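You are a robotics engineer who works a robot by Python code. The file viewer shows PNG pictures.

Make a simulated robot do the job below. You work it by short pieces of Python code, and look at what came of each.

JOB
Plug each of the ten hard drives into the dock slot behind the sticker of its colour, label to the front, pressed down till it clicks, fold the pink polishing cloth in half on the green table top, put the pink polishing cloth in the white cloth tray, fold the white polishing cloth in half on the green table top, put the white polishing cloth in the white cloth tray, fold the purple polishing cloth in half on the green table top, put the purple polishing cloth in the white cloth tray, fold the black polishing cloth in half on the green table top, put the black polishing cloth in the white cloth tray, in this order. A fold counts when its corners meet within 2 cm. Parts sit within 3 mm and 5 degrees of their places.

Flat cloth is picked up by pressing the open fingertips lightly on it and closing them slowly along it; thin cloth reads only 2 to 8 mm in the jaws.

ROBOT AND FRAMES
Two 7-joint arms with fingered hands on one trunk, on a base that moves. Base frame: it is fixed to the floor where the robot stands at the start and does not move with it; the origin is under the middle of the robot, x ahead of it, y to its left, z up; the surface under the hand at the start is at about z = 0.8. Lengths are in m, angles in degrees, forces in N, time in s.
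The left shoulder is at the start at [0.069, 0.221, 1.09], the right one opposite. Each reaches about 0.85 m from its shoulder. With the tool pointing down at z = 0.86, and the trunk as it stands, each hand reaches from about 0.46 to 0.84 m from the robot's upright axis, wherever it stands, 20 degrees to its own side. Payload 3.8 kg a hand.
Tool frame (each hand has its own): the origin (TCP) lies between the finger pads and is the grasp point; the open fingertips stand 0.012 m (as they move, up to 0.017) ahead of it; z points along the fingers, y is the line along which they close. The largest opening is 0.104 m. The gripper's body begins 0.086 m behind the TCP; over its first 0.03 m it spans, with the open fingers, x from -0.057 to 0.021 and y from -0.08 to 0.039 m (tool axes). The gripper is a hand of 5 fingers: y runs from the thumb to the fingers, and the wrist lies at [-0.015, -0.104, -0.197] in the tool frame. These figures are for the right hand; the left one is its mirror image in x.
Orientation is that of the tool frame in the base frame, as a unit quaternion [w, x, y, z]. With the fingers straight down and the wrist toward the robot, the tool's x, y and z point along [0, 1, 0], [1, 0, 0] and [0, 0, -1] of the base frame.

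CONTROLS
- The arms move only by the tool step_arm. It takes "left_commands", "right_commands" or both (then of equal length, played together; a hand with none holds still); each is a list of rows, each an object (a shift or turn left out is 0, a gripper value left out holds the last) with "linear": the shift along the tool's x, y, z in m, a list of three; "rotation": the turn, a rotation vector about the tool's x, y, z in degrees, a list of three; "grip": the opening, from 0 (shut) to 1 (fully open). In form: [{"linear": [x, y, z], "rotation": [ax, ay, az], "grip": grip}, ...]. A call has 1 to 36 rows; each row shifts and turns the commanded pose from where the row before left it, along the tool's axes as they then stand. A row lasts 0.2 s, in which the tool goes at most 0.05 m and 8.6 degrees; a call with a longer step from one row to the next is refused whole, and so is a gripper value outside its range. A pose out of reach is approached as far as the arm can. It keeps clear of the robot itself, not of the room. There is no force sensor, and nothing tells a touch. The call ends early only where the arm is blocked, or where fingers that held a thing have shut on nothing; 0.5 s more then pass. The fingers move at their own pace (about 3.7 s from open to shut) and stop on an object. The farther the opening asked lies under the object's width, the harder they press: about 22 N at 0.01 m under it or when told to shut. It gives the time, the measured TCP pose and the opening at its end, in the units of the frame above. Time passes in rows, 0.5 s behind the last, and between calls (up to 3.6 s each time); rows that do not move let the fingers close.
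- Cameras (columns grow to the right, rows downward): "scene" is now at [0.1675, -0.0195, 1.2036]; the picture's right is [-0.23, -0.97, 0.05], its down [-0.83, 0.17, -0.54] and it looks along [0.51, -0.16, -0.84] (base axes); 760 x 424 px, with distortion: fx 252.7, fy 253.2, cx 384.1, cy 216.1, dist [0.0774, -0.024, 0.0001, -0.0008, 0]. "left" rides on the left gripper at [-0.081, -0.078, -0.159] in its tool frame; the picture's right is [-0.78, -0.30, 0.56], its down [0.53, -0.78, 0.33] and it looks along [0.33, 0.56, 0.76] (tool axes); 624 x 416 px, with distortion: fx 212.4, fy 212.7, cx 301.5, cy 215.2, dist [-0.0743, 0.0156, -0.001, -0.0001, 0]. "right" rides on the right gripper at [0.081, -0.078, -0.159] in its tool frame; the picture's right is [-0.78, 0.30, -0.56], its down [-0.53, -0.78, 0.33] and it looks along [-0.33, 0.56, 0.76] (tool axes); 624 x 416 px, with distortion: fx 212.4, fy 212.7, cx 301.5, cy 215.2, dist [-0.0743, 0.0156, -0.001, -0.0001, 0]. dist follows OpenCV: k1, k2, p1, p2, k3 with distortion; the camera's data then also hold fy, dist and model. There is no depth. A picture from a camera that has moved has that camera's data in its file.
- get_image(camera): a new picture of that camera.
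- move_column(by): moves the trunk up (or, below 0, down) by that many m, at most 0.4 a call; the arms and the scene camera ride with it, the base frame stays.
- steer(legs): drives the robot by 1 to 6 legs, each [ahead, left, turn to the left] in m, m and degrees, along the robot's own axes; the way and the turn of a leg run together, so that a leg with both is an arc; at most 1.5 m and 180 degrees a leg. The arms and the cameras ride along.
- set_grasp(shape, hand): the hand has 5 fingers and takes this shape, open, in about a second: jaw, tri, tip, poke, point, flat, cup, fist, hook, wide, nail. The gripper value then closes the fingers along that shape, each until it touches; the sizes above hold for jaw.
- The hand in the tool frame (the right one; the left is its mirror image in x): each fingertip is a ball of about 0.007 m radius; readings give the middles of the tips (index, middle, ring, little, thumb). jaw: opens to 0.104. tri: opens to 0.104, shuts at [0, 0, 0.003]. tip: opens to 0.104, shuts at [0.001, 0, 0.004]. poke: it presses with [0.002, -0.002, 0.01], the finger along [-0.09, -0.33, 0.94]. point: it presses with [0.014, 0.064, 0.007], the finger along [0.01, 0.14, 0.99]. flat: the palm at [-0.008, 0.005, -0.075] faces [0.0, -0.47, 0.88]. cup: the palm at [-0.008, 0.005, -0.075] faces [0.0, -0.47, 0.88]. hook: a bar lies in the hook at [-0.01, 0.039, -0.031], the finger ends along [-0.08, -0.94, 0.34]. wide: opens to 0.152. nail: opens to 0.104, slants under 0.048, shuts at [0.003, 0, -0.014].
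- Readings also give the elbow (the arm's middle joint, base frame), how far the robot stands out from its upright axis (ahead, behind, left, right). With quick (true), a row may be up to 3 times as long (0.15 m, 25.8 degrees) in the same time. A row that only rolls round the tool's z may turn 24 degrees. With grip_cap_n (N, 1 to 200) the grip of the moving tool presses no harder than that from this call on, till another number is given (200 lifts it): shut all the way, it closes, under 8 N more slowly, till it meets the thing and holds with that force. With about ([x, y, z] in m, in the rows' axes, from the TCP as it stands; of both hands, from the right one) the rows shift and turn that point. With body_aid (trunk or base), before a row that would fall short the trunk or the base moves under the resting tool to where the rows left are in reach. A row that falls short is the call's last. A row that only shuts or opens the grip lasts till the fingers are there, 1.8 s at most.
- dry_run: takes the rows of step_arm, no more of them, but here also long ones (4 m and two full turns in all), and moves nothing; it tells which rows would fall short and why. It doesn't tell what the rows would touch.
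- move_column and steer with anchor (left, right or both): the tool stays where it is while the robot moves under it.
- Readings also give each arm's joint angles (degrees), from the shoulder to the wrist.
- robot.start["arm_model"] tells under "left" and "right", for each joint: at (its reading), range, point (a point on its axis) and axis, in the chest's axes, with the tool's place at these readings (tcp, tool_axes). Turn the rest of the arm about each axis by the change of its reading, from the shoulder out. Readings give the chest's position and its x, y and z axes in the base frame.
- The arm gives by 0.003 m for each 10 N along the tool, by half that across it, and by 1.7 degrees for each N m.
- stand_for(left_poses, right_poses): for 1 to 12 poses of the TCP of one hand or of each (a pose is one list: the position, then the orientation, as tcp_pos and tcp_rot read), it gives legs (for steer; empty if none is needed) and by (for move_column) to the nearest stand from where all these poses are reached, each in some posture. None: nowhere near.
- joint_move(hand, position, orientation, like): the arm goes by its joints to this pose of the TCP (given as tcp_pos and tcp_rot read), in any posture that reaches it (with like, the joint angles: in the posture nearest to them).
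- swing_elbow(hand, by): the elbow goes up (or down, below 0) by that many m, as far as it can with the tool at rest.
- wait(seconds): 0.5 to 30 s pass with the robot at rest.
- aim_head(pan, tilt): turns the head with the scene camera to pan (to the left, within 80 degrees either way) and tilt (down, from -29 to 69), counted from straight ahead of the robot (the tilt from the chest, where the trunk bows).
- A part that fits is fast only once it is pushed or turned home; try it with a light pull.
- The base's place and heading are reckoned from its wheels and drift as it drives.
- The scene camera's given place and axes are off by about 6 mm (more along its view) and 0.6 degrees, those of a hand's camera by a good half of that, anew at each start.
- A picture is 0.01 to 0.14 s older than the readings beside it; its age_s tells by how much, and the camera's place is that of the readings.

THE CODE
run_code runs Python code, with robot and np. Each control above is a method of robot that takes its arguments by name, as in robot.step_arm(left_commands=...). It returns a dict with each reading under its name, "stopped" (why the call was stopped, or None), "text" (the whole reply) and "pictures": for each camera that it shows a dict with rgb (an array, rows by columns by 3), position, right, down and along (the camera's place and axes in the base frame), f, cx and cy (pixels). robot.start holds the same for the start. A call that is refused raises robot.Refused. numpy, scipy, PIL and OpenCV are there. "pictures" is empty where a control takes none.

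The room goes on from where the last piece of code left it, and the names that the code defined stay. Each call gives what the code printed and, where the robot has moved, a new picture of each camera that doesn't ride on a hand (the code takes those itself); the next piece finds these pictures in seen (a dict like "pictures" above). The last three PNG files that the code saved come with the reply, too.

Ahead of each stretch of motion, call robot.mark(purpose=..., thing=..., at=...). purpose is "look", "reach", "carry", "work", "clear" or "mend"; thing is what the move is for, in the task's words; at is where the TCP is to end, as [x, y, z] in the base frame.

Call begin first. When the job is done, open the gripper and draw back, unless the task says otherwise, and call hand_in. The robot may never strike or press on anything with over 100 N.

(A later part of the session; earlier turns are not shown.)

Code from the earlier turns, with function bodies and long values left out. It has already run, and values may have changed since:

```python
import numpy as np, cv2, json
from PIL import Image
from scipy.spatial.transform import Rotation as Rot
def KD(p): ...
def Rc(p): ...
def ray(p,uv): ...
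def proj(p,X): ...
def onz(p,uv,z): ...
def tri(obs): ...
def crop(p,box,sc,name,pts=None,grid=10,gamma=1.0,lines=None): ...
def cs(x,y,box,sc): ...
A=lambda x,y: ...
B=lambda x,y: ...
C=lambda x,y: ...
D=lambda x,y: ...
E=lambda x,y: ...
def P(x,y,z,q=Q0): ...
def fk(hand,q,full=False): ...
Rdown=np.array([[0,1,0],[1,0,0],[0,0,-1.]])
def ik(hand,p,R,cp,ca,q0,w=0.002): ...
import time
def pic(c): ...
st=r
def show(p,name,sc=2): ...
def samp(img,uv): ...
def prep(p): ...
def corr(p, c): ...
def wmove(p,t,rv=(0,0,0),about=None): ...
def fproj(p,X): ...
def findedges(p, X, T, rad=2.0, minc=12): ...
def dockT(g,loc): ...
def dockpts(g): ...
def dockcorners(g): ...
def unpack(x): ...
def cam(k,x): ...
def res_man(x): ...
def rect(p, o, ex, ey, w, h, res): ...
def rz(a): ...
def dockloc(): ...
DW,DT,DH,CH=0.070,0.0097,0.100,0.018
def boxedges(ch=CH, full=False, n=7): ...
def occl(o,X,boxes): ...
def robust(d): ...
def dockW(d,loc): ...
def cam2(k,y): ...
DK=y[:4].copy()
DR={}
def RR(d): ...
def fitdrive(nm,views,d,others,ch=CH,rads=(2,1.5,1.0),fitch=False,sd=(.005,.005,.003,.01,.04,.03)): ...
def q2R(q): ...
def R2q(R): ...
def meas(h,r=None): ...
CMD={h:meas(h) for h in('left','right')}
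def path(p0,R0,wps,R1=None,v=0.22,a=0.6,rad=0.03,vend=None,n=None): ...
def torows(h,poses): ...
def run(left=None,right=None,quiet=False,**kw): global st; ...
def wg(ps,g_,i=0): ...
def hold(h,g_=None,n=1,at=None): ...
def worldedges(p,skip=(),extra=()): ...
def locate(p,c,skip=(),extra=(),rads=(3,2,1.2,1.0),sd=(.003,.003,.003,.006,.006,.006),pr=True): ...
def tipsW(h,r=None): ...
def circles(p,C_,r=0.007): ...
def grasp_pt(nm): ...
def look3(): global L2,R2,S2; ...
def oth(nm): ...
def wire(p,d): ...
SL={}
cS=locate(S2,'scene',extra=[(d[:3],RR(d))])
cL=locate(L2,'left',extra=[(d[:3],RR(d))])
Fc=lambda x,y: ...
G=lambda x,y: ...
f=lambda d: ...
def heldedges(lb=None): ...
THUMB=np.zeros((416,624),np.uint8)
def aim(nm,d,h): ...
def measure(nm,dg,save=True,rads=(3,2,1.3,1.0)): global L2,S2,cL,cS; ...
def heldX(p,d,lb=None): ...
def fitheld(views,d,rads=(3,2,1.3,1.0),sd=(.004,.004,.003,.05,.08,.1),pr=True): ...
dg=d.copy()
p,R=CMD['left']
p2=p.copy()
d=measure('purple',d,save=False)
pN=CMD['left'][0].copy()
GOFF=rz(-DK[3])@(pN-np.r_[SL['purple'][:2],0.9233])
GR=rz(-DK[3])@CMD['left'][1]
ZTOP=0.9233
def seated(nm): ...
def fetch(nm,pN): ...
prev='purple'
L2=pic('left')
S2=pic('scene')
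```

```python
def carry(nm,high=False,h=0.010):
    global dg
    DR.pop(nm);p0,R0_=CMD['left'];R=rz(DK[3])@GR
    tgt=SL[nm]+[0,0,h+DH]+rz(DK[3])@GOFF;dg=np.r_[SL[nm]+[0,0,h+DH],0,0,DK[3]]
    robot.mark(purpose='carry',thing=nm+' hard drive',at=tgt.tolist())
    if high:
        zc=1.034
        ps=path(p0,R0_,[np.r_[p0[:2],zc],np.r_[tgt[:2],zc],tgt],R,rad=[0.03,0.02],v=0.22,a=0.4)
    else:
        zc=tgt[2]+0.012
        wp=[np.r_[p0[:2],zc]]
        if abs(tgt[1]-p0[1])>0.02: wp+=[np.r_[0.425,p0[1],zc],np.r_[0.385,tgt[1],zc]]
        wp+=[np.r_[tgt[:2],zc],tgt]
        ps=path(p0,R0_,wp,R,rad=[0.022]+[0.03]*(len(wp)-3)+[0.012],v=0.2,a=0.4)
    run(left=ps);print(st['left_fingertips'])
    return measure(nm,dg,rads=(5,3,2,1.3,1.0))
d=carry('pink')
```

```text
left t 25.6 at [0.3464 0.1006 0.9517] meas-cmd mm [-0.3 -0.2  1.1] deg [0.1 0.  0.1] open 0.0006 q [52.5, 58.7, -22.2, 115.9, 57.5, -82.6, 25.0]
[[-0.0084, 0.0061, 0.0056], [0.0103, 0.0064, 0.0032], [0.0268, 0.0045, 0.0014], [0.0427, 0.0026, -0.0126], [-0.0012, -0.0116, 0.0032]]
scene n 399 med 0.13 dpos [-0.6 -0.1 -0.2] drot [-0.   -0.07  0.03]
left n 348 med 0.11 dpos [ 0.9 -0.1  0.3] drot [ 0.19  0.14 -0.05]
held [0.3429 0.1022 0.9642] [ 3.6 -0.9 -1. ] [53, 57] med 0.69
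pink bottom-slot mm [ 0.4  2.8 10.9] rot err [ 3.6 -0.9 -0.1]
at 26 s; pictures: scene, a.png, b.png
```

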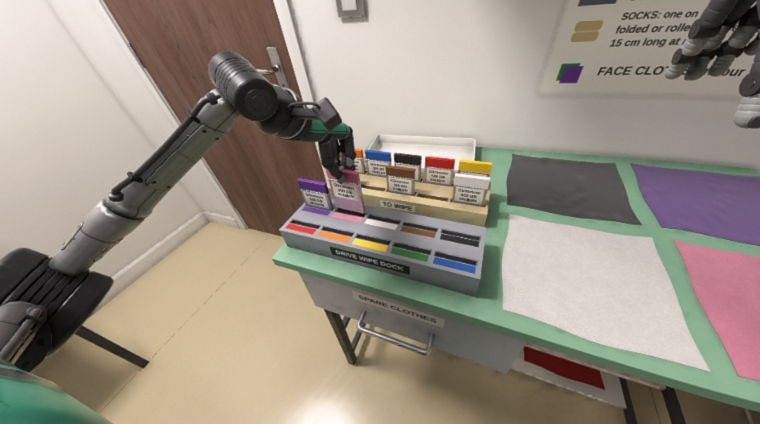

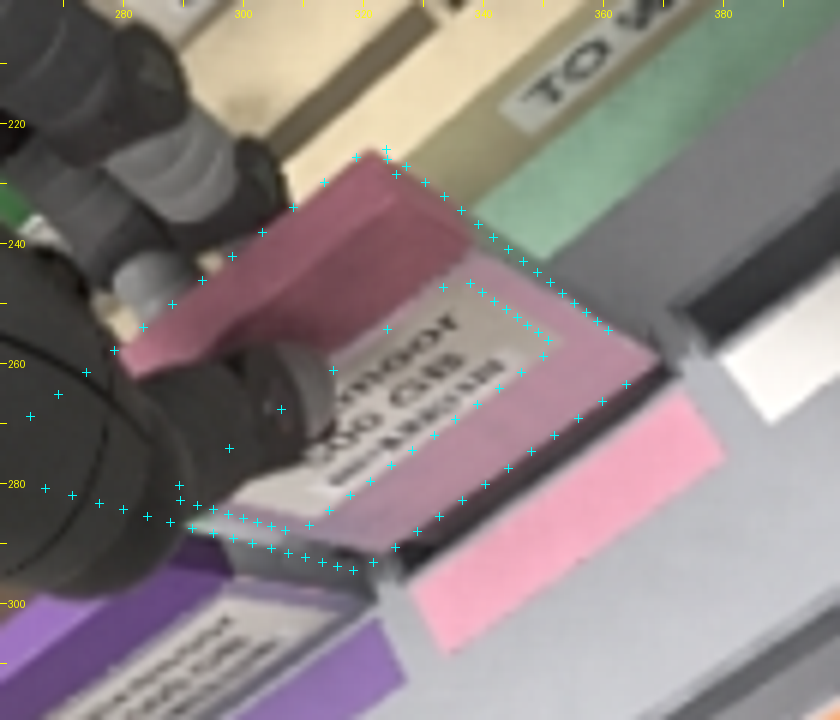

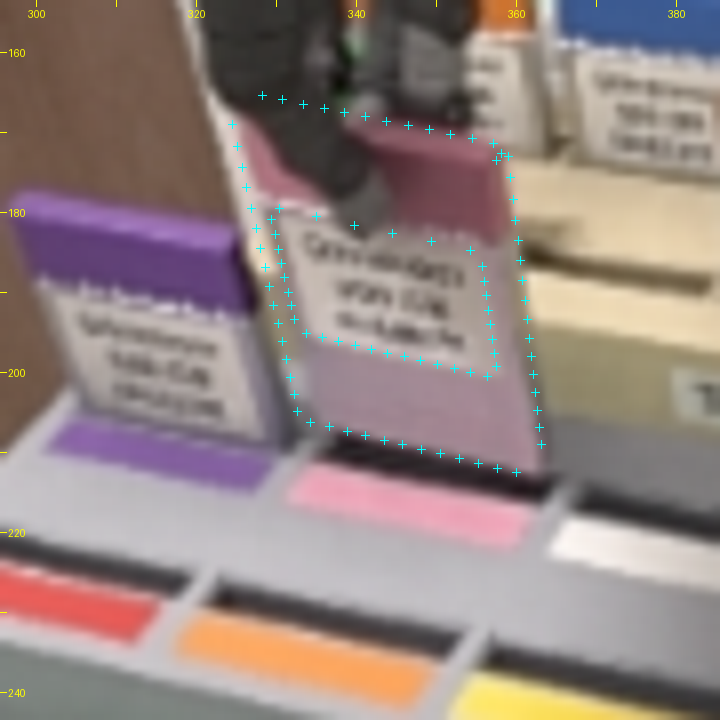

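```python
HE=heldedges()
def heldX(p,d,lb=None):
    X=HE[0].copy();T=HE[1];o=(p['position']-d[:3])@RR(d)
    m=(X[:,0]==0)&(np.abs(T[:,2])>0.5);X[m,0]=DT/2 if o[1]<-DW/2 else -DT/2
    return X,T
def heldok(p,c,X,W,uv):
    ok=~occl(p['position'],W,[(DR[o][:3],RR(DR[o])) for o in DR if abs(DR[o][0]-W[0,0])<0.1])&(W[:,2]>DK[2]+0.002)
    if c=='left':
        ei=np.clip(np.round(uv).astype(int),0,[623,415]);ok&=THUMB[ei[:,1],ei[:,0]]==0
    else: ok&=~((X[:,2]>-0.03)&(X[:,1]>-0.02)&(X[:,1]<0.03))
    return ok
def hscore(views,d,masks):
    sc=0
    for (p,c),ok in zip(views,masks):
        X,T=heldX(p,d);R=RR(d);W=X[ok]@R.T+d[:3];uv=fproj(p,W);t=fproj(p,W+T[ok]@R.T*1e-3)-uv;t/=np.linalg.norm(t,axis=1)[:,None];n=np.c_[-t[:,1],t[:,0]]
        q=np.stack([uv+.6*n,uv-.6*n]).astype(np.float32);v=cv2.remap(p['_g'],q[...,0],q[...,1],cv2.INTER_LINEAR)
        g_=np.linalg.norm(v[0]-v[1],axis=1);sc+=np.sum(g_/(g_+20))
    return sc
def fitheld2(views,dg,N=1500,sd0=(.0015,.002,.0012,.025,.035,.06)):
    rng=np.random.default_rng(0);masks=[]
    for p,c in views:
        p['_g']=p['rgb'].astype(np.float32);X,T=heldX(p,dg);W=X@RR(dg).T+dg[:3];masks.append(heldok(p,c,X,W,fproj(p,W)))
    cand=dg+rng.normal(size=(N,6))*sd0;sc=np.array([hscore(views,c,masks) for c in cand]);out=[]
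    for c in cand[np.argsort(-sc)[:8]]:
        d=fitheld(views,c,rads=(1.5,1.0,1.0),pr=False);out.append((hscore(views,d,masks),d))
    out.sort(key=lambda q:-q[0]);print('scores',[round(q[0],1) for q in out],'of',sum(m.sum() for m in masks))
    return fitheld(views,out[0][1],rads=(0.8,))
def measure(nm,dg,save=True,new=True,multi=True):
    global cS,cL,S2,L2
    if new:S2=pic('scene');L2=pic('left')
    ex=[(dg[:3],RR(dg))];cS=locate(S2,'scene',extra=ex);cL=locate(L2,'left',extra=ex)
    vw=[(cL,'left'),(cS,'scene')]
    d=fitheld2(vw,dg) if multi else fitheld(vw,dg,rads=(1.5,1,1))
    b_=d[:3]+RR(d)@[0,0,-DH];print(nm,'bottom-slot mm',((b_-SL[nm])*1e3).round(1),'rot err',(np.degrees(d[3:6]-[0,0,DK[3]])).round(1))
    if save:
        crop(cL,(260,200,400,320),6,'a.png',gamma=0.8,pts=fproj(cL,heldX(cL,d)[0]@RR(d).T+d[:3]))
        u=fproj(cS,d[None,:3])[0].astype(int);crop(cS,(u[0]-45,u[1]-15,u[0]+45,u[1]+75),8,'b.png',gamma=0.8,pts=fproj(cS,heldX(cS,d)[0]@RR(d).T+d[:3]))
        Image.fromarray(np.hstack([np.array(Image.open('a.png')),np.array(Image.open('b.png'))])).save('c.png')
        import os;os.remove('a.png');os.remove('b.png')
    return d
t0=time.time();d=measure('pink',dg,new=False);print(time.time()-t0)
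```

```text
scene n 399 med 0.13 dpos [-0.6 -0.1 -0.2] drot [-0.   -0.07  0.03]
left n 348 med 0.11 dpos [ 0.9 -0.1  0.3] drot [ 0.19  0.14 -0.05]
scores [np.float32(98.4), np.float32(98.4), np.float32(98.4), np.float32(98.4), np.float32(98.4), np.float32(98.4), np.float32(98.3), np.float32(98.1)] of 152
held [0.3439 0.1033 0.9634] [ 0.3 -0.5 -3.7] [65, 73] med 0.37
pink bottom-slot mm [ 0.6 -1.9  9.9] rot err [ 0.3 -0.5 -2.8]
3.204580545425415
at 26 s; pictures: c.png
```

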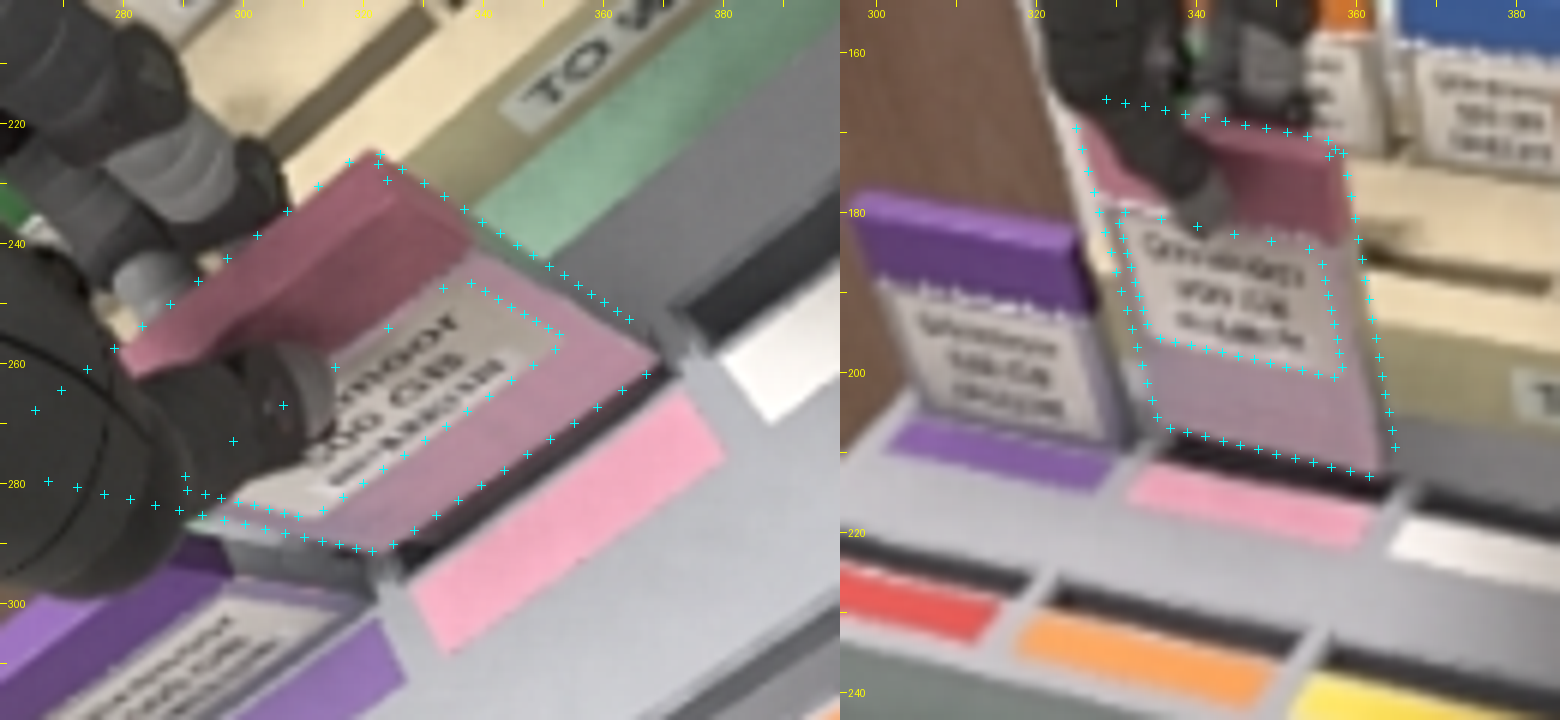

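```python
def plug(nm,d):
    global pN
    d=d.copy();d[5]+=np.radians(1.0)
    p,R,dg_=aim(nm,d,0.003)
    p1=p+[0,0,-0.012]
    robot.mark(purpose='carry',thing=nm+' hard drive',at=p1.tolist())
    ps=path(*CMD['left'],[p],R,n=2)+path(p,R,[p1],R,n=2)
    run(left=ps);e=meas('left')[0][2]-p1[2]
    if e>0.002 or st['stopped']:print('RESISTANCE at entry',e);return False
    p2=p+[0,0,-0.033-0.0075]
    robot.mark(purpose='work',thing=nm+' hard drive',at=p2.tolist())
    run(left=path(p1,R,[p2],R,v=0.04,a=0.15));z=meas('left')[0][2];print('depth by arm mm',round((p[2]-0.003-z)*1e3,1))
    if st['stopped']:return False
    zN=z+0.0007;p3=p2.copy();p3[2]=zN+0.0022
    run(left=path(p2,R,[p3],R,n=2));z3=meas('left')[0][2]
    print('pull: rose %.1f mm, lag %.1f mm'%((z3-z)*1e3,(p3[2]-z3)*1e3),st['left_fingertips'])
    pN=p2.copy();pN[2]=zN
    dg_[2]=ZTOP;dd=measure(nm,dg_,multi=False,save=False)
    ok=(p3[2]-z3)>0.0011 and abs(dd[2]-ZTOP)<0.0012
    print('LATCHED' if ok else 'NOT SURE');return ok
ok=plug('pink',d)
```

```text
left t 26.8 at [0.3466 0.103  0.9322] meas-cmd mm [-0.3 -0.2  0.5] deg [ 0.2 -0.2  0. ] open 0.0006 q [49.7, 59.2, -22.5, 116.3, 55.4, -80.6, 26.9]
left t 28.0 at [0.3466 0.1031 0.9102] meas-cmd mm [-0.3 -0.1  7. ] deg [ 0.1 -0.5  0.1] open 0.0006 q [45.9, 59.8, -22.6, 116.4, 53.6, -76.8, 27.3]
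depth by arm mm 30.5
left t 28.7 at [0.3465 0.1026 0.911 ] meas-cmd mm [-0.4 -0.6 -2.1] deg [ 0.   0.2 -0. ] open 0.0007 q [46.5, 59.7, -22.6, 116.5, 54.2, -77.9, 27.2]
pull: rose 0.8 mm, lag 2.1 mm [[-0.0056, 0.0068, 0.0057], [0.0103, 0.0064, 0.0032], [0.0275, 0.003, 0.0006], [0.0427, 0.0026, -0.0126], [-0.0012, -0.0116, 0.0032]]
scene n 401 med 0.12 dpos [-0.5  0.   0. ] drot [-0.02 -0.04  0.  ]
left n 336 med 0.14 dpos [1.3 0.2 0.4] drot [ 0.17  0.15 -0.08]
held [0.3439 0.1061 0.9233] [ 0.  -0.7 -1.5] [34, 31] med 0.34
pink bottom-slot mm [  1.    0.4 -30.2] rot err [ 0.  -0.7 -0.6]
LATCHED
at 29 s; pictures: scene
```

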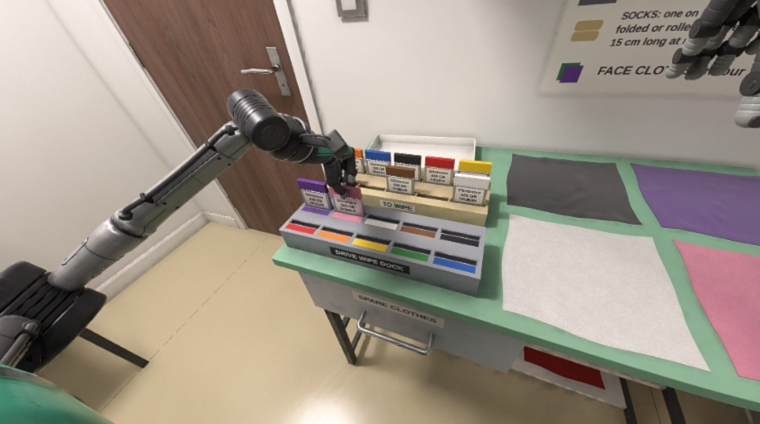

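```python
def nxt(done,nm,high=False):
    global prev
    seated(done);prev=done;fetch(nm,pN)
    ft=np.array(st['left_fingertips']);gap=ft[1,1]-ft[4,1]
    if st['stopped'] or not(0.0155<gap<0.024):print('CHECK GRASP',gap);return None
    return carry(nm,high)
d=nxt('pink','white')
```

```text
left t 34.5 at [ 0.4623 -0.1407  0.8942] meas-cmd mm [-0.6 -0.1  0.1] deg [0.1 0.2 0.3] open 0.0015 q [74.3, 16.2, -51.0, 81.4, 31.3, -79.7, 36.1]
[[-0.0088, 0.0066, 0.0044], [0.0097, 0.0051, 0.0031], [0.0276, 0.0028, 0.0014], [0.0425, 0.0029, -0.0121], [-0.0012, -0.0127, 0.003]]
left t 37.0 at [0.3448 0.021  0.9512] meas-cmd mm [-0.7  0.2  0.6] deg [ 0.1 -0.1  0.3] open 0.0001 q [59.4, 47.6, -31.2, 118.5, 48.1, -89.9, 33.7]
[[-0.0053, 0.0067, 0.005], [0.0108, 0.0036, 0.0035], [0.0276, -0.0007, 0.0002], [0.0432, 0.0016, -0.0119], [-0.0023, -0.0117, 0.003]]
Traceback (most recent call last):
  File "code29", line 8, in <module>
    d=nxt('pink','white')
  File "code29", line 7, in nxt
    return carry(nm,high)
  File "code26", line 17, in carry
    return measure(nm,dg,rads=(5,3,2,1.3,1.0))
TypeError: measure() got an unexpected keyword argument 'rads'
at 37 s; pictures: scene
```

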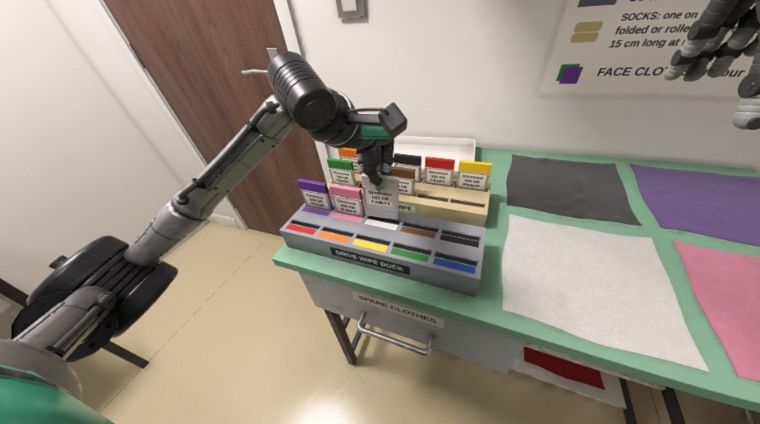

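```python
_measure=measure
def measure(nm,dg,rads=None,**kw): return _measure(nm,dg,**kw)
d=measure('white',dg)
```

```text
scene n 386 med 0.09 dpos [-0.2 -0.3 -0.2] drot [ 0.02 -0.04  0.04]
left n 299 med 0.09 dpos [ 1.3 -0.1  0. ] drot [ 0.19  0.11 -0.05]
scores [np.float32(86.8), np.float32(86.6), np.float32(86.6), np.float32(86.6), np.float32(86.6), np.float32(86.5), np.float32(85.2), np.float32(81.1)] of 151
held [0.3425 0.0236 0.9632] [3.  0.3 5.8] [57, 58] med 0.47
white bottom-slot mm [-1.3  3.1  9.8] rot err [3.  0.3 6.6]
at 37 s; pictures: c.png
```

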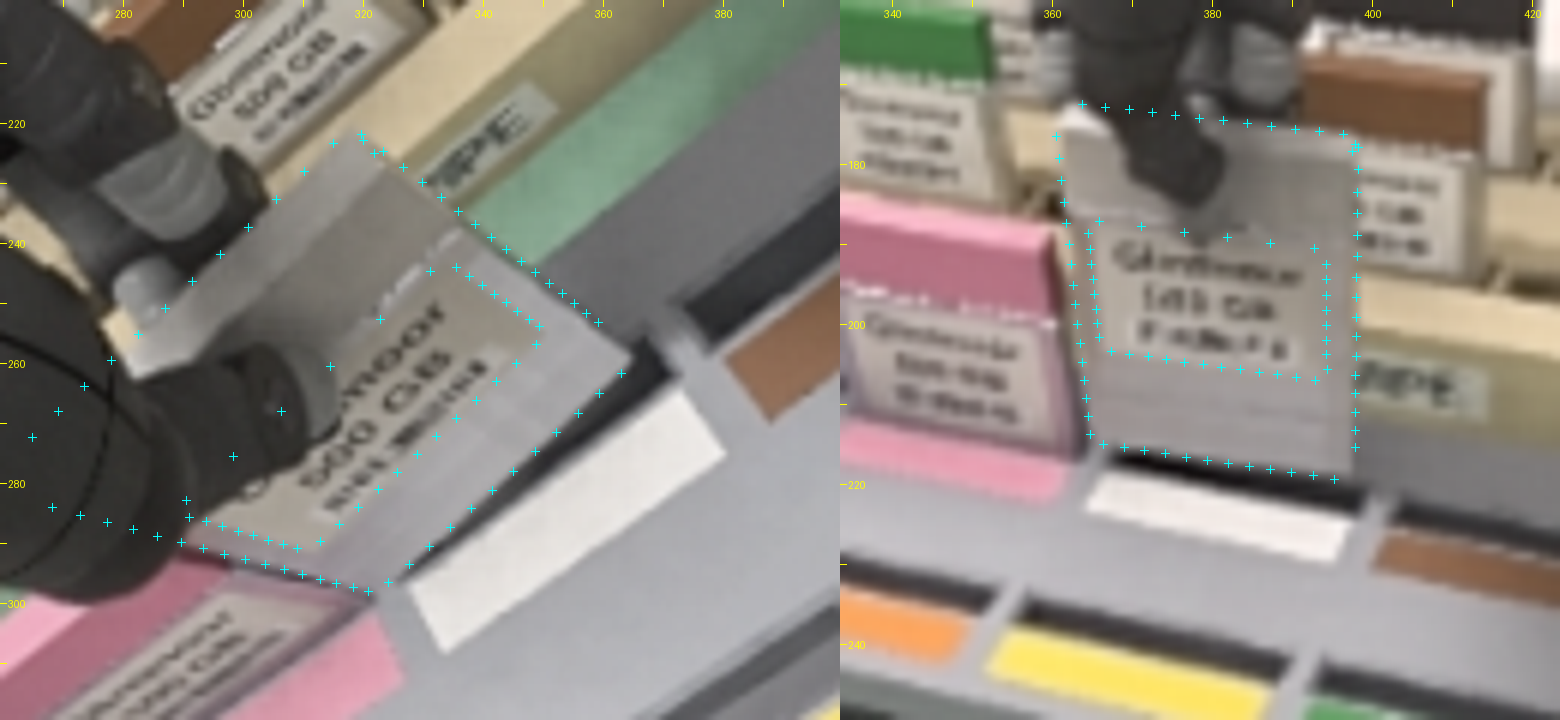

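```python
def square(nm,d):
    d=d.copy();d[5]+=np.radians(0.7)
    p,R,dg_=aim(nm,d,0.0045)
    robot.mark(purpose='carry',thing=nm+' hard drive',at=p.tolist())
    run(left=path(*CMD['left'],[p],R,n=3));print(st['left_fingertips'])
    return measure(nm,dg_)
d=square('white',d)
```

```text
left t 38.1 at [0.3449 0.0218 0.9463] meas-cmd mm [-0.6 -0.1  0.7] deg [ 0.1 -0.1 -0.2] open 0.0 q [55.7, 49.9, -27.4, 117.1, 55.4, -83.1, 25.5]
[[-0.0053, 0.0067, 0.005], [0.011, 0.0052, 0.0027], [0.0267, -0.0002, -0.0003], [0.0432, 0.0016, -0.0119], [-0.0008, -0.0123, 0.003]]
scene n 394 med 0.11 dpos [-0.1 -0.6 -0.2] drot [ 0.03 -0.04  0.06]
left n 282 med 0.1 dpos [ 1.2 -0.4  0.1] drot [ 0.28  0.16 -0.11]
scores [np.float32(85.9), np.float32(85.9), np.float32(85.9), np.float32(85.9), np.float32(85.9), np.float32(85.9), np.float32(85.8), np.float32(85.8)] of 155
held [0.3435 0.0259 0.9579] [-0.3  0.3 -3.3] [60, 56] med 0.43
white bottom-slot mm [ 0.2 -0.2  4.4] rot err [-0.3  0.3 -2.4]
at 38 s; pictures: scene, c.png
```

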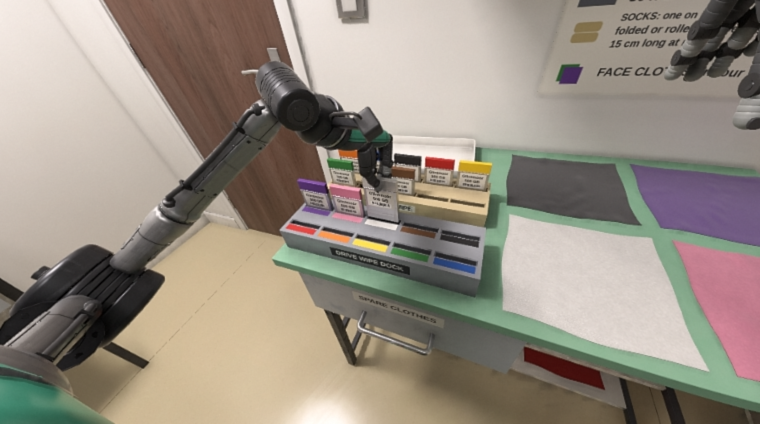

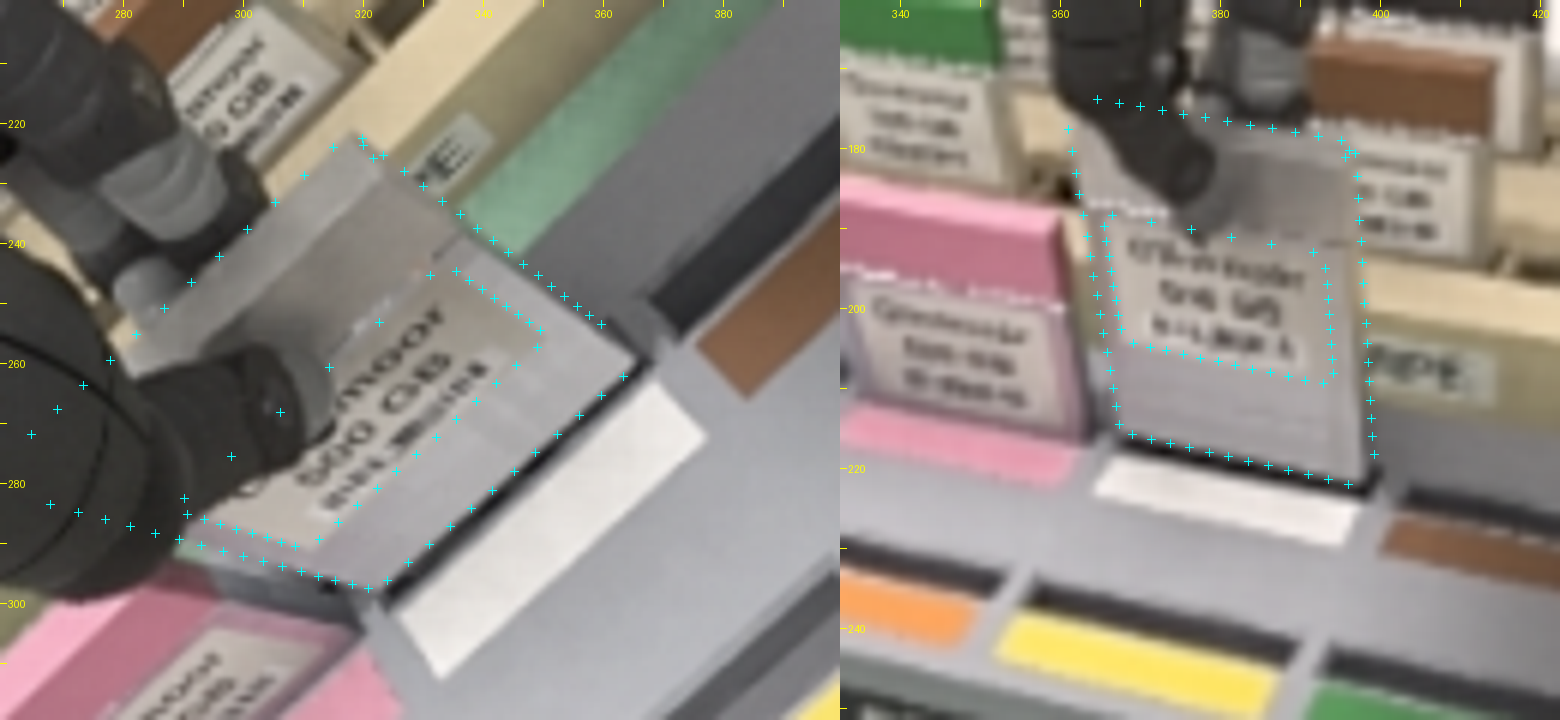

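```python
ok=plug('white',d)
if ok: d=nxt('white','brown')
```

```text
left t 39.3 at [0.3451 0.022  0.9331] meas-cmd mm [0.  0.3 0.9] deg [-0.1 -0.   0.2] open 0.0 q [53.8, 50.1, -28.0, 118.0, 52.7, -81.9, 27.6]
left t 40.7 at [0.3453 0.0225 0.9101] meas-cmd mm [0.2 0.8 6.4] deg [-0.1 -0.4  0.2] open 0.0 q [50.2, 50.9, -28.4, 118.3, 50.7, -78.3, 27.4]
depth by arm mm 31.1
left t 41.4 at [0.3454 0.0225 0.9109] meas-cmd mm [ 0.3  0.8 -2.1] deg [0.  0.2 0.1] open 0.0 q [50.8, 50.7, -28.5, 118.1, 51.2, -79.3, 27.4]
pull: rose 0.8 mm, lag 2.1 mm [[-0.0077, 0.0075, 0.0047], [0.011, 0.0052, 0.0027], [0.0267, -0.0002, -0.0003], [0.0432, 0.0016, -0.0119], [-0.0007, -0.0122, 0.0032]]
scene n 346 med 0.12 dpos [-0.2 -0.3  0. ] drot [ 0.01 -0.02  0.04]
left n 277 med 0.13 dpos [ 1.2 -0.3  0. ] drot [ 0.28  0.12 -0.17]
held [0.3442 0.0264 0.9216] [-0.4  0.5 -2.5] [31, 30] med 0.44
white bottom-slot mm [  0.4   0.  -31.9] rot err [-0.4  0.5 -1.6]
NOT SURE
at 41 s; pictures: scene
```

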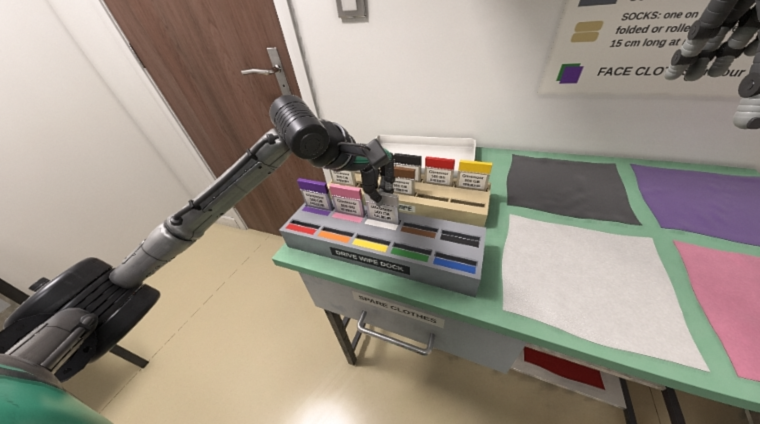

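```python
d=nxt('white','brown')
def checkseat(names_,views):
    for nm in names_:
        dd,n,md=fitdrive(nm,views,DR[nm],oth(nm),rads=(1.5,1.0,1.0),sd=(.002,.002,.003,.01,.01,.01))
        print(nm,'top-nominal mm',((dd[:3]-DR[nm][:3])*1e3).round(1),n)
checkseat(['purple','pink','white'],[cS,cL])
```

```text
left t 47.3 at [0.4655 0.0186 0.8942] meas-cmd mm [-0.1 -0.2  0.7] deg [ 0.1 -0.1 -0.1] open 0.0021 q [66.7, 34.5, -39.3, 88.2, 41.6, -75.8, 21.6]
[[-0.0058, 0.0068, 0.0039], [0.0111, 0.005, 0.0031], [0.0284, 0.0039, -0.0002], [0.0425, 0.003, -0.0117], [-0.001, -0.0117, 0.0033]]
left t 49.5 at [ 0.3442 -0.0592  0.9507] meas-cmd mm [-0.1  0.   0.1] deg [0.1 0.  0. ] open 0.0019 q [65.7, 35.8, -40.1, 116.9, 40.4, -95.6, 40.7]
[[-0.0061, 0.0069, 0.0035], [0.0111, 0.005, 0.0031], [0.0272, 0.0017, -0.0001], [0.0425, 0.003, -0.0117], [-0.001, -0.0117, 0.0033]]
scene n 382 med 0.12 dpos [-0.2 -0.2 -0.1] drot [ 0.01 -0.03  0.01]
left n 252 med 0.09 dpos [ 1.  -0.2 -0.4] drot [0.26 0.   0.  ]
scores [np.float32(101.3), np.float32(101.3), np.float32(101.3), np.float32(101.3), np.float32(101.3), np.float32(101.3), np.float32(101.3), np.float32(101.3)] of 151
held [ 0.3411 -0.0555  0.9627] [ 1.3 -1.4  1. ] [71, 72] med 0.4
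brown bottom-slot mm [1.9 1.2 9.3] rot err [ 1.3 -1.4  1.9]
purple top-nominal mm [ 0.1 -0.1 -0.3] 52
pink top-nominal mm [ 0.1  0.2 -0.2] 58
white top-nominal mm [ 0.1  0.3 -0.2] 51
at 50 s; pictures: scene, c.png
```

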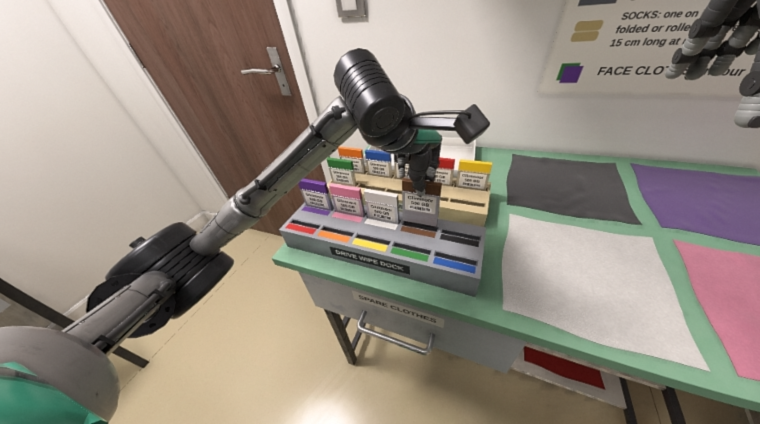

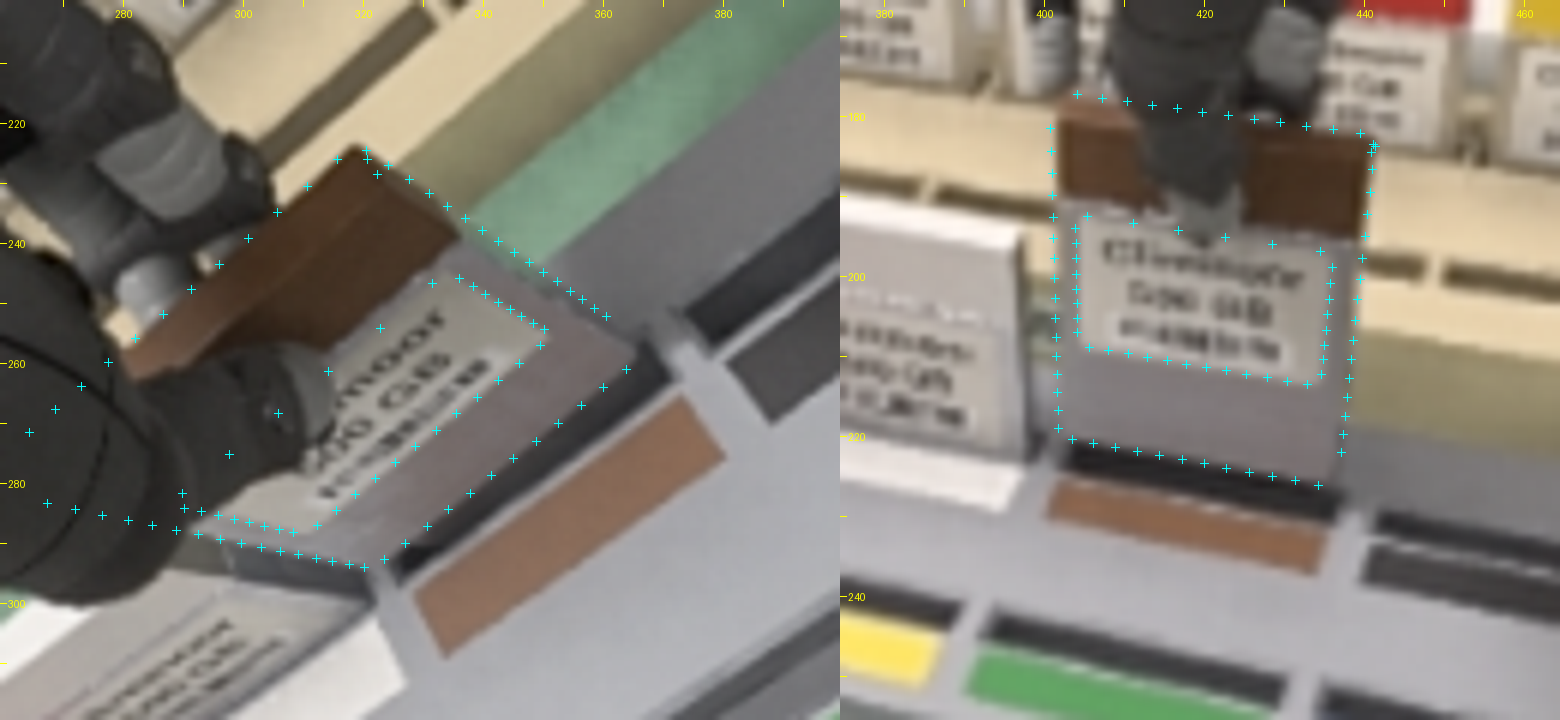

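```python
ok=plug('brown',d)
if ok: d=nxt('brown','black')
```

```text
left t 50.8 at [ 0.3436 -0.0577  0.9367] meas-cmd mm [-0.7  0.8  4.4] deg [-0.1 -0.3 -0.1] open 0.0018 q [63.1, 37.0, -38.9, 116.2, 42.8, -92.0, 37.8]
RESISTANCE at entry 0.004360572643058891
at 51 s; pictures: scene
```

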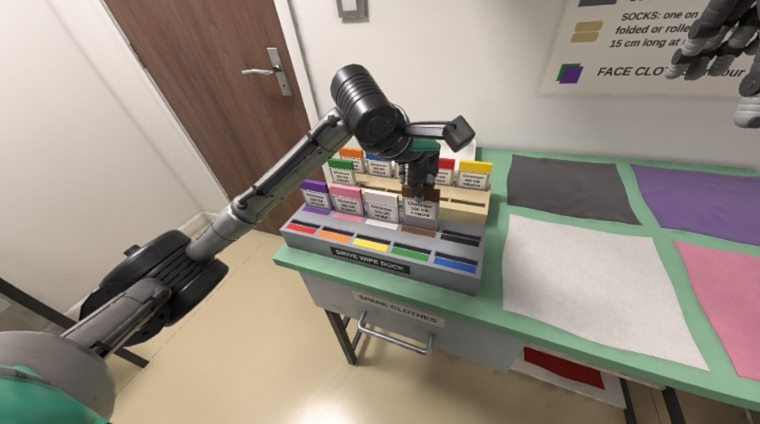

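```python
print(st['left_fingertips'])
dg=np.r_[SL['brown']+[0,0,DH-0.004],0,0,DK[3]]
d=measure('brown',dg)
crop(cL,(290,220,390,310),10,'a.png',gamma=0.7)
```

```text
[[-0.0061, 0.0069, 0.0035], [0.0111, 0.005, 0.0031], [0.0276, 0.0033, 0.0003], [0.0425, 0.003, -0.0117], [0.0002, -0.0118, 0.0031]]
scene n 367 med 0.13 dpos [-0.3 -0.   0.2] drot [-0.   -0.01  0.  ]
left n 237 med 0.1 dpos [ 1.2 -0.1 -0.2] drot [ 0.24  0.06 -0.06]
scores [np.float32(77.9), np.float32(77.9), np.float32(77.9), np.float32(77.8), np.float32(77.8), np.float32(77.8), np.float32(75.5), np.float32(73.7)] of 124
held [ 0.3413 -0.0529  0.949 ] [-1.1 -0.6 -2.7] [48, 52] med 0.44
brown bottom-slot mm [ 0.6 -0.5 -4.4] rot err [-1.1 -0.6 -1.8]
at 51 s; pictures: c.png, a.png
```

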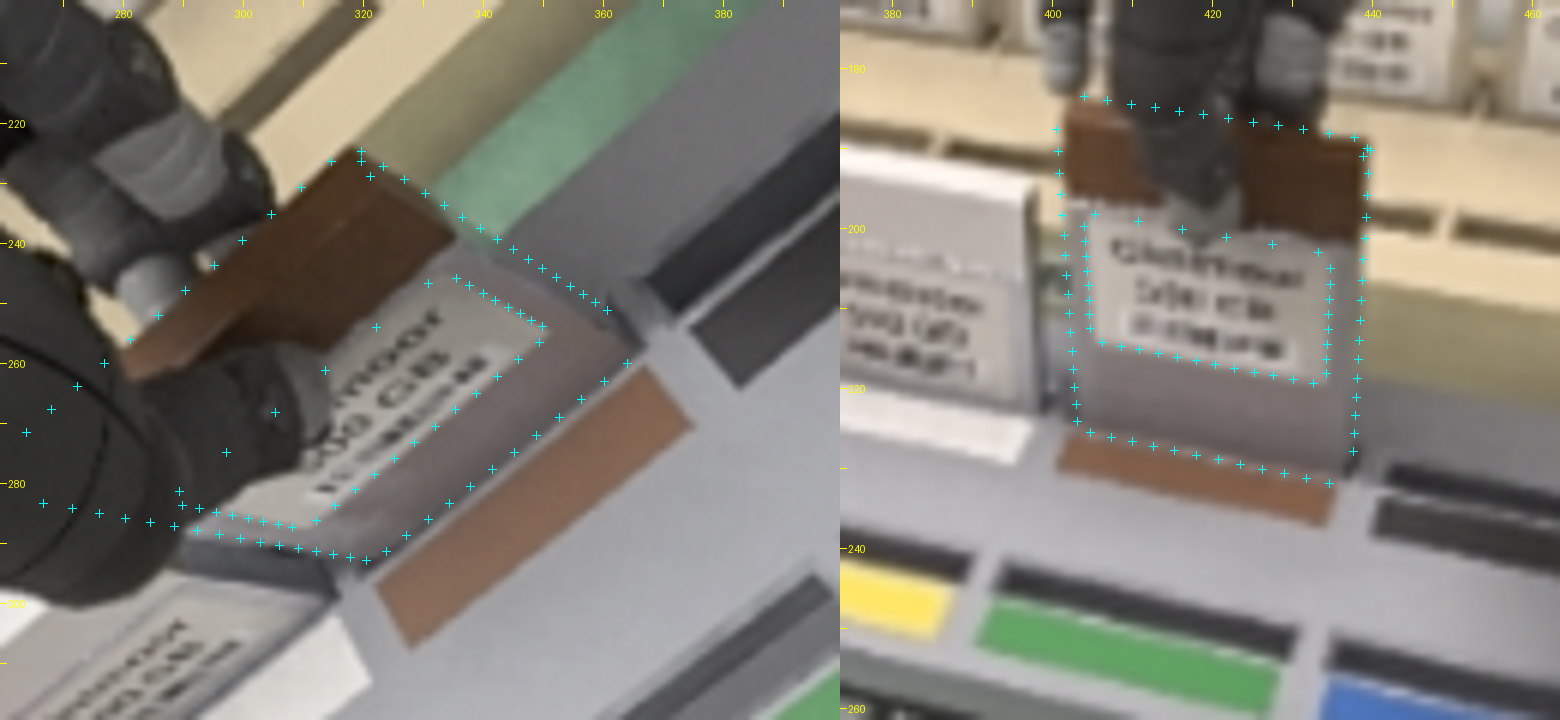

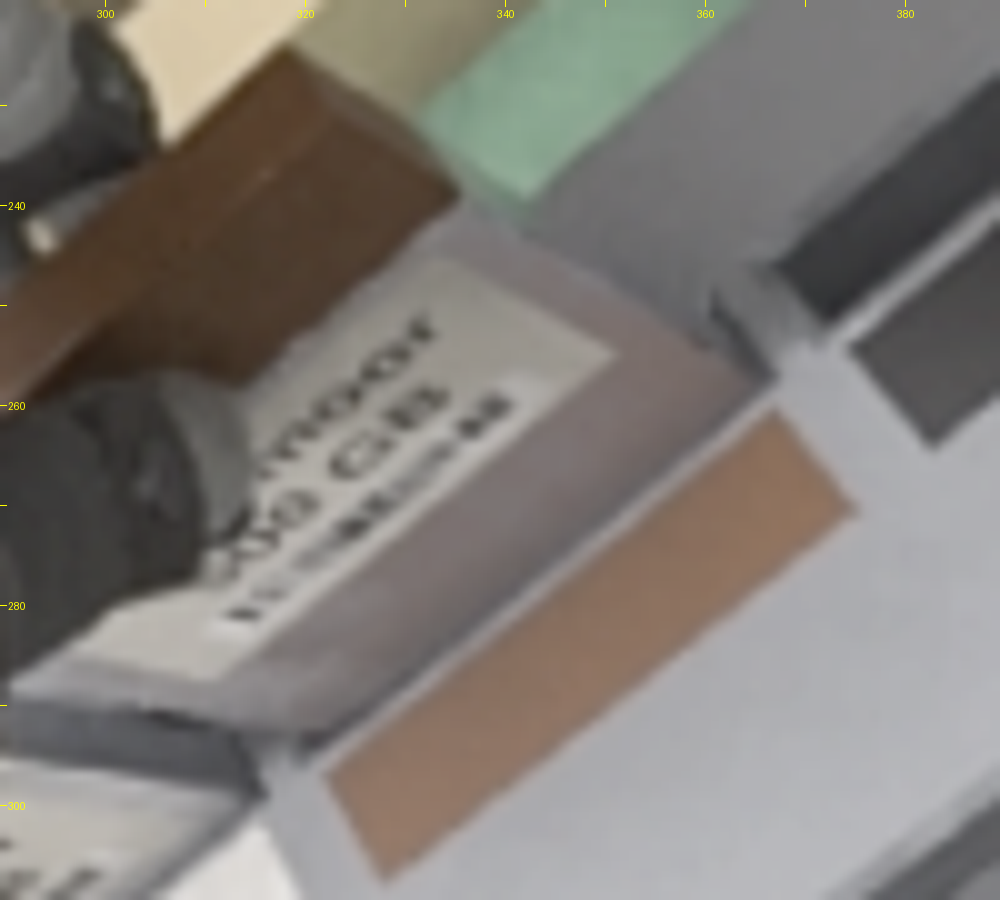

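```python
def unstick(nm,d):
    pm,Rm=meas('left');Rt=rz(DK[3]);dR=Rt@RR(d).T;ct=SL[nm]+[0,0,DH-0.003]
    pb=CMD['left'][0].copy();pb[2]=pm[2]-0.0005
    p=ct+dR@(pb-d[:3]);R=dR@CMD['left'][1]
    robot.mark(purpose='mend',thing=nm+' hard drive',at=(p+[0,0,-0.008]).tolist())
    run(left=path(*CMD['left'],[p],R,n=2)+path(p,R,[p+[0,0,-0.008]],R,n=2))
    return p+[0,0,0.006],R
def home(nm,p,R):
    """p: hand place with the drive's foot 3 mm over the slot top"""
    global pN
    p1=CMD['left'][0];p2=p+[0,0,-0.033-0.0075]
    robot.mark(purpose='work',thing=nm+' hard drive',at=p2.tolist())
    run(left=path(p1,R,[p2],R,v=0.04,a=0.15));z=meas('left')[0][2];dep=(p[2]-0.003-z);print('depth by arm mm',round(dep*1e3,1))
    if st['stopped'] or dep<0.029:return False
    zN=z+0.0007;p3=p2.copy();p3[2]=zN+0.0022
    run(left=path(p2,R,[p3],R,n=2));z3=meas('left')[0][2]
    print('pull: rose %.1f mm, lag %.1f mm'%((z3-z)*1e3,(p3[2]-z3)*1e3))
    pN=p2.copy();pN[2]=zN
    dd=measure(nm,np.r_[SL[nm][:2],ZTOP,0,0,DK[3]],multi=False,save=False)
    ok=(p3[2]-z3)>0.0011 and dd[2]-ZTOP<0.0012
    print('LATCHED' if ok else 'NOT SURE');return ok
p,R=unstick('brown',d)
e=meas('left')[0][2]-CMD['left'][0][2]
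if e<0.002: ok=home('brown',p,R)
```

```text
left t 51.9 at [ 0.345  -0.06    0.9298] meas-cmd mm [ 0.3 -0.4  0.3] deg [ 0.1 -0.2 -0.1] open 0.0016 q [63.6, 36.0, -40.4, 115.7, 40.8, -93.6, 39.4]
left t 53.1 at [ 0.3442 -0.0592  0.9099] meas-cmd mm [-0.5  0.4  6.9] deg [-0.  -0.6  0.1] open 0.0018 q [60.8, 36.9, -41.2, 116.1, 38.7, -90.7, 39.7]
depth by arm mm 30.6
left t 54.0 at [ 0.3443 -0.0594  0.9112] meas-cmd mm [-0.4  0.2 -1.6] deg [ 0.1 -0.   0.1] open 0.0014 q [61.2, 36.7, -41.1, 116.0, 39.2, -91.6, 39.6]
pull: rose 1.3 mm, lag 1.6 mm
scene n 273 med 0.11 dpos [0.  0.7 0.2] drot [-0.06  0.03 -0.07]
left n 220 med 0.09 dpos [ 1.3  0.1 -0.4] drot [ 0.2   0.04 -0.06]
held [ 0.3417 -0.0544  0.9229] [ 0.  -0.3 -1.9] [43, 50] med 0.48
brown bottom-slot mm [  0.6   0.  -30.6] rot err [ 0.  -0.3 -1.1]
LATCHED
at 54 s; pictures: scene
```

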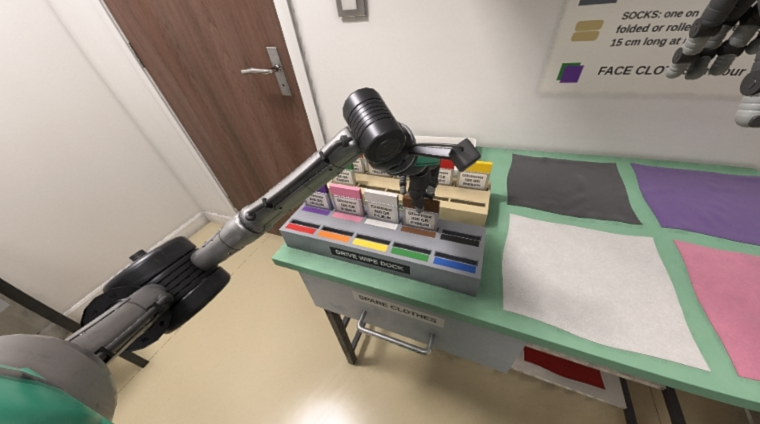

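```python
def plug(nm,d):
    p,R,dg_=aim(nm,d,0.003);p1=p+[0,0,-0.012]
    robot.mark(purpose='carry',thing=nm+' hard drive',at=p1.tolist())
    run(left=path(*CMD['left'],[p],R,n=2)+path(p,R,[p1],R,n=2));e=meas('left')[0][2]-p1[2]
    if e>0.002 or st['stopped']:print('RESISTANCE at entry',e);return False
    return home(nm,p,R)
d=nxt('brown','black')
```

```text
left t 59.8 at [0.5249 0.0176 0.8935] meas-cmd mm [-0.9 -0.4  0.3] deg [0.  0.3 0.1] open 0.0034 q [74.7, 25.4, -40.5, 67.9, 40.9, -70.7, 13.8]
[[-0.0098, 0.0065, 0.0035], [0.0096, 0.0045, 0.0031], [0.0273, 0.0025, 0.0002], [0.0433, 0.0045, -0.012], [-0.0024, -0.0117, 0.0026]]
left t 62.7 at [ 0.343  -0.1395  0.9509] meas-cmd mm [-0.  -0.3  0.3] deg [0.  0.1 0.1] open 0.0027 q [70.6, 23.3, -47.7, 111.4, 33.5, -99.5, 46.3]
[[-0.0026, 0.0084, 0.0045], [0.0096, 0.0045, 0.0031], [0.0273, 0.0009, -0.0005], [0.0433, 0.0045, -0.012], [-0.0006, -0.012, 0.0012]]
scene n 328 med 0.14 dpos [ 0.  -0.6 -0.2] drot [ 0.02 -0.02  0.1 ]
left n 214 med 0.11 dpos [ 1.2 -0.1 -0.1] drot [ 0.2  -0.02 -0.02]
scores [np.float32(98.5), np.float32(98.5), np.float32(98.5), np.float32(98.5), np.float32(98.5), np.float32(98.5), np.float32(98.5), np.float32(98.4)] of 152
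held [ 0.3411 -0.1358  0.9628] [ 2.3 -1.6  6.1] [62, 74] med 0.44
black bottom-slot mm [3.3 2.7 9.5] rot err [ 2.3 -1.6  6.9]
at 63 s; pictures: scene, c.png
```

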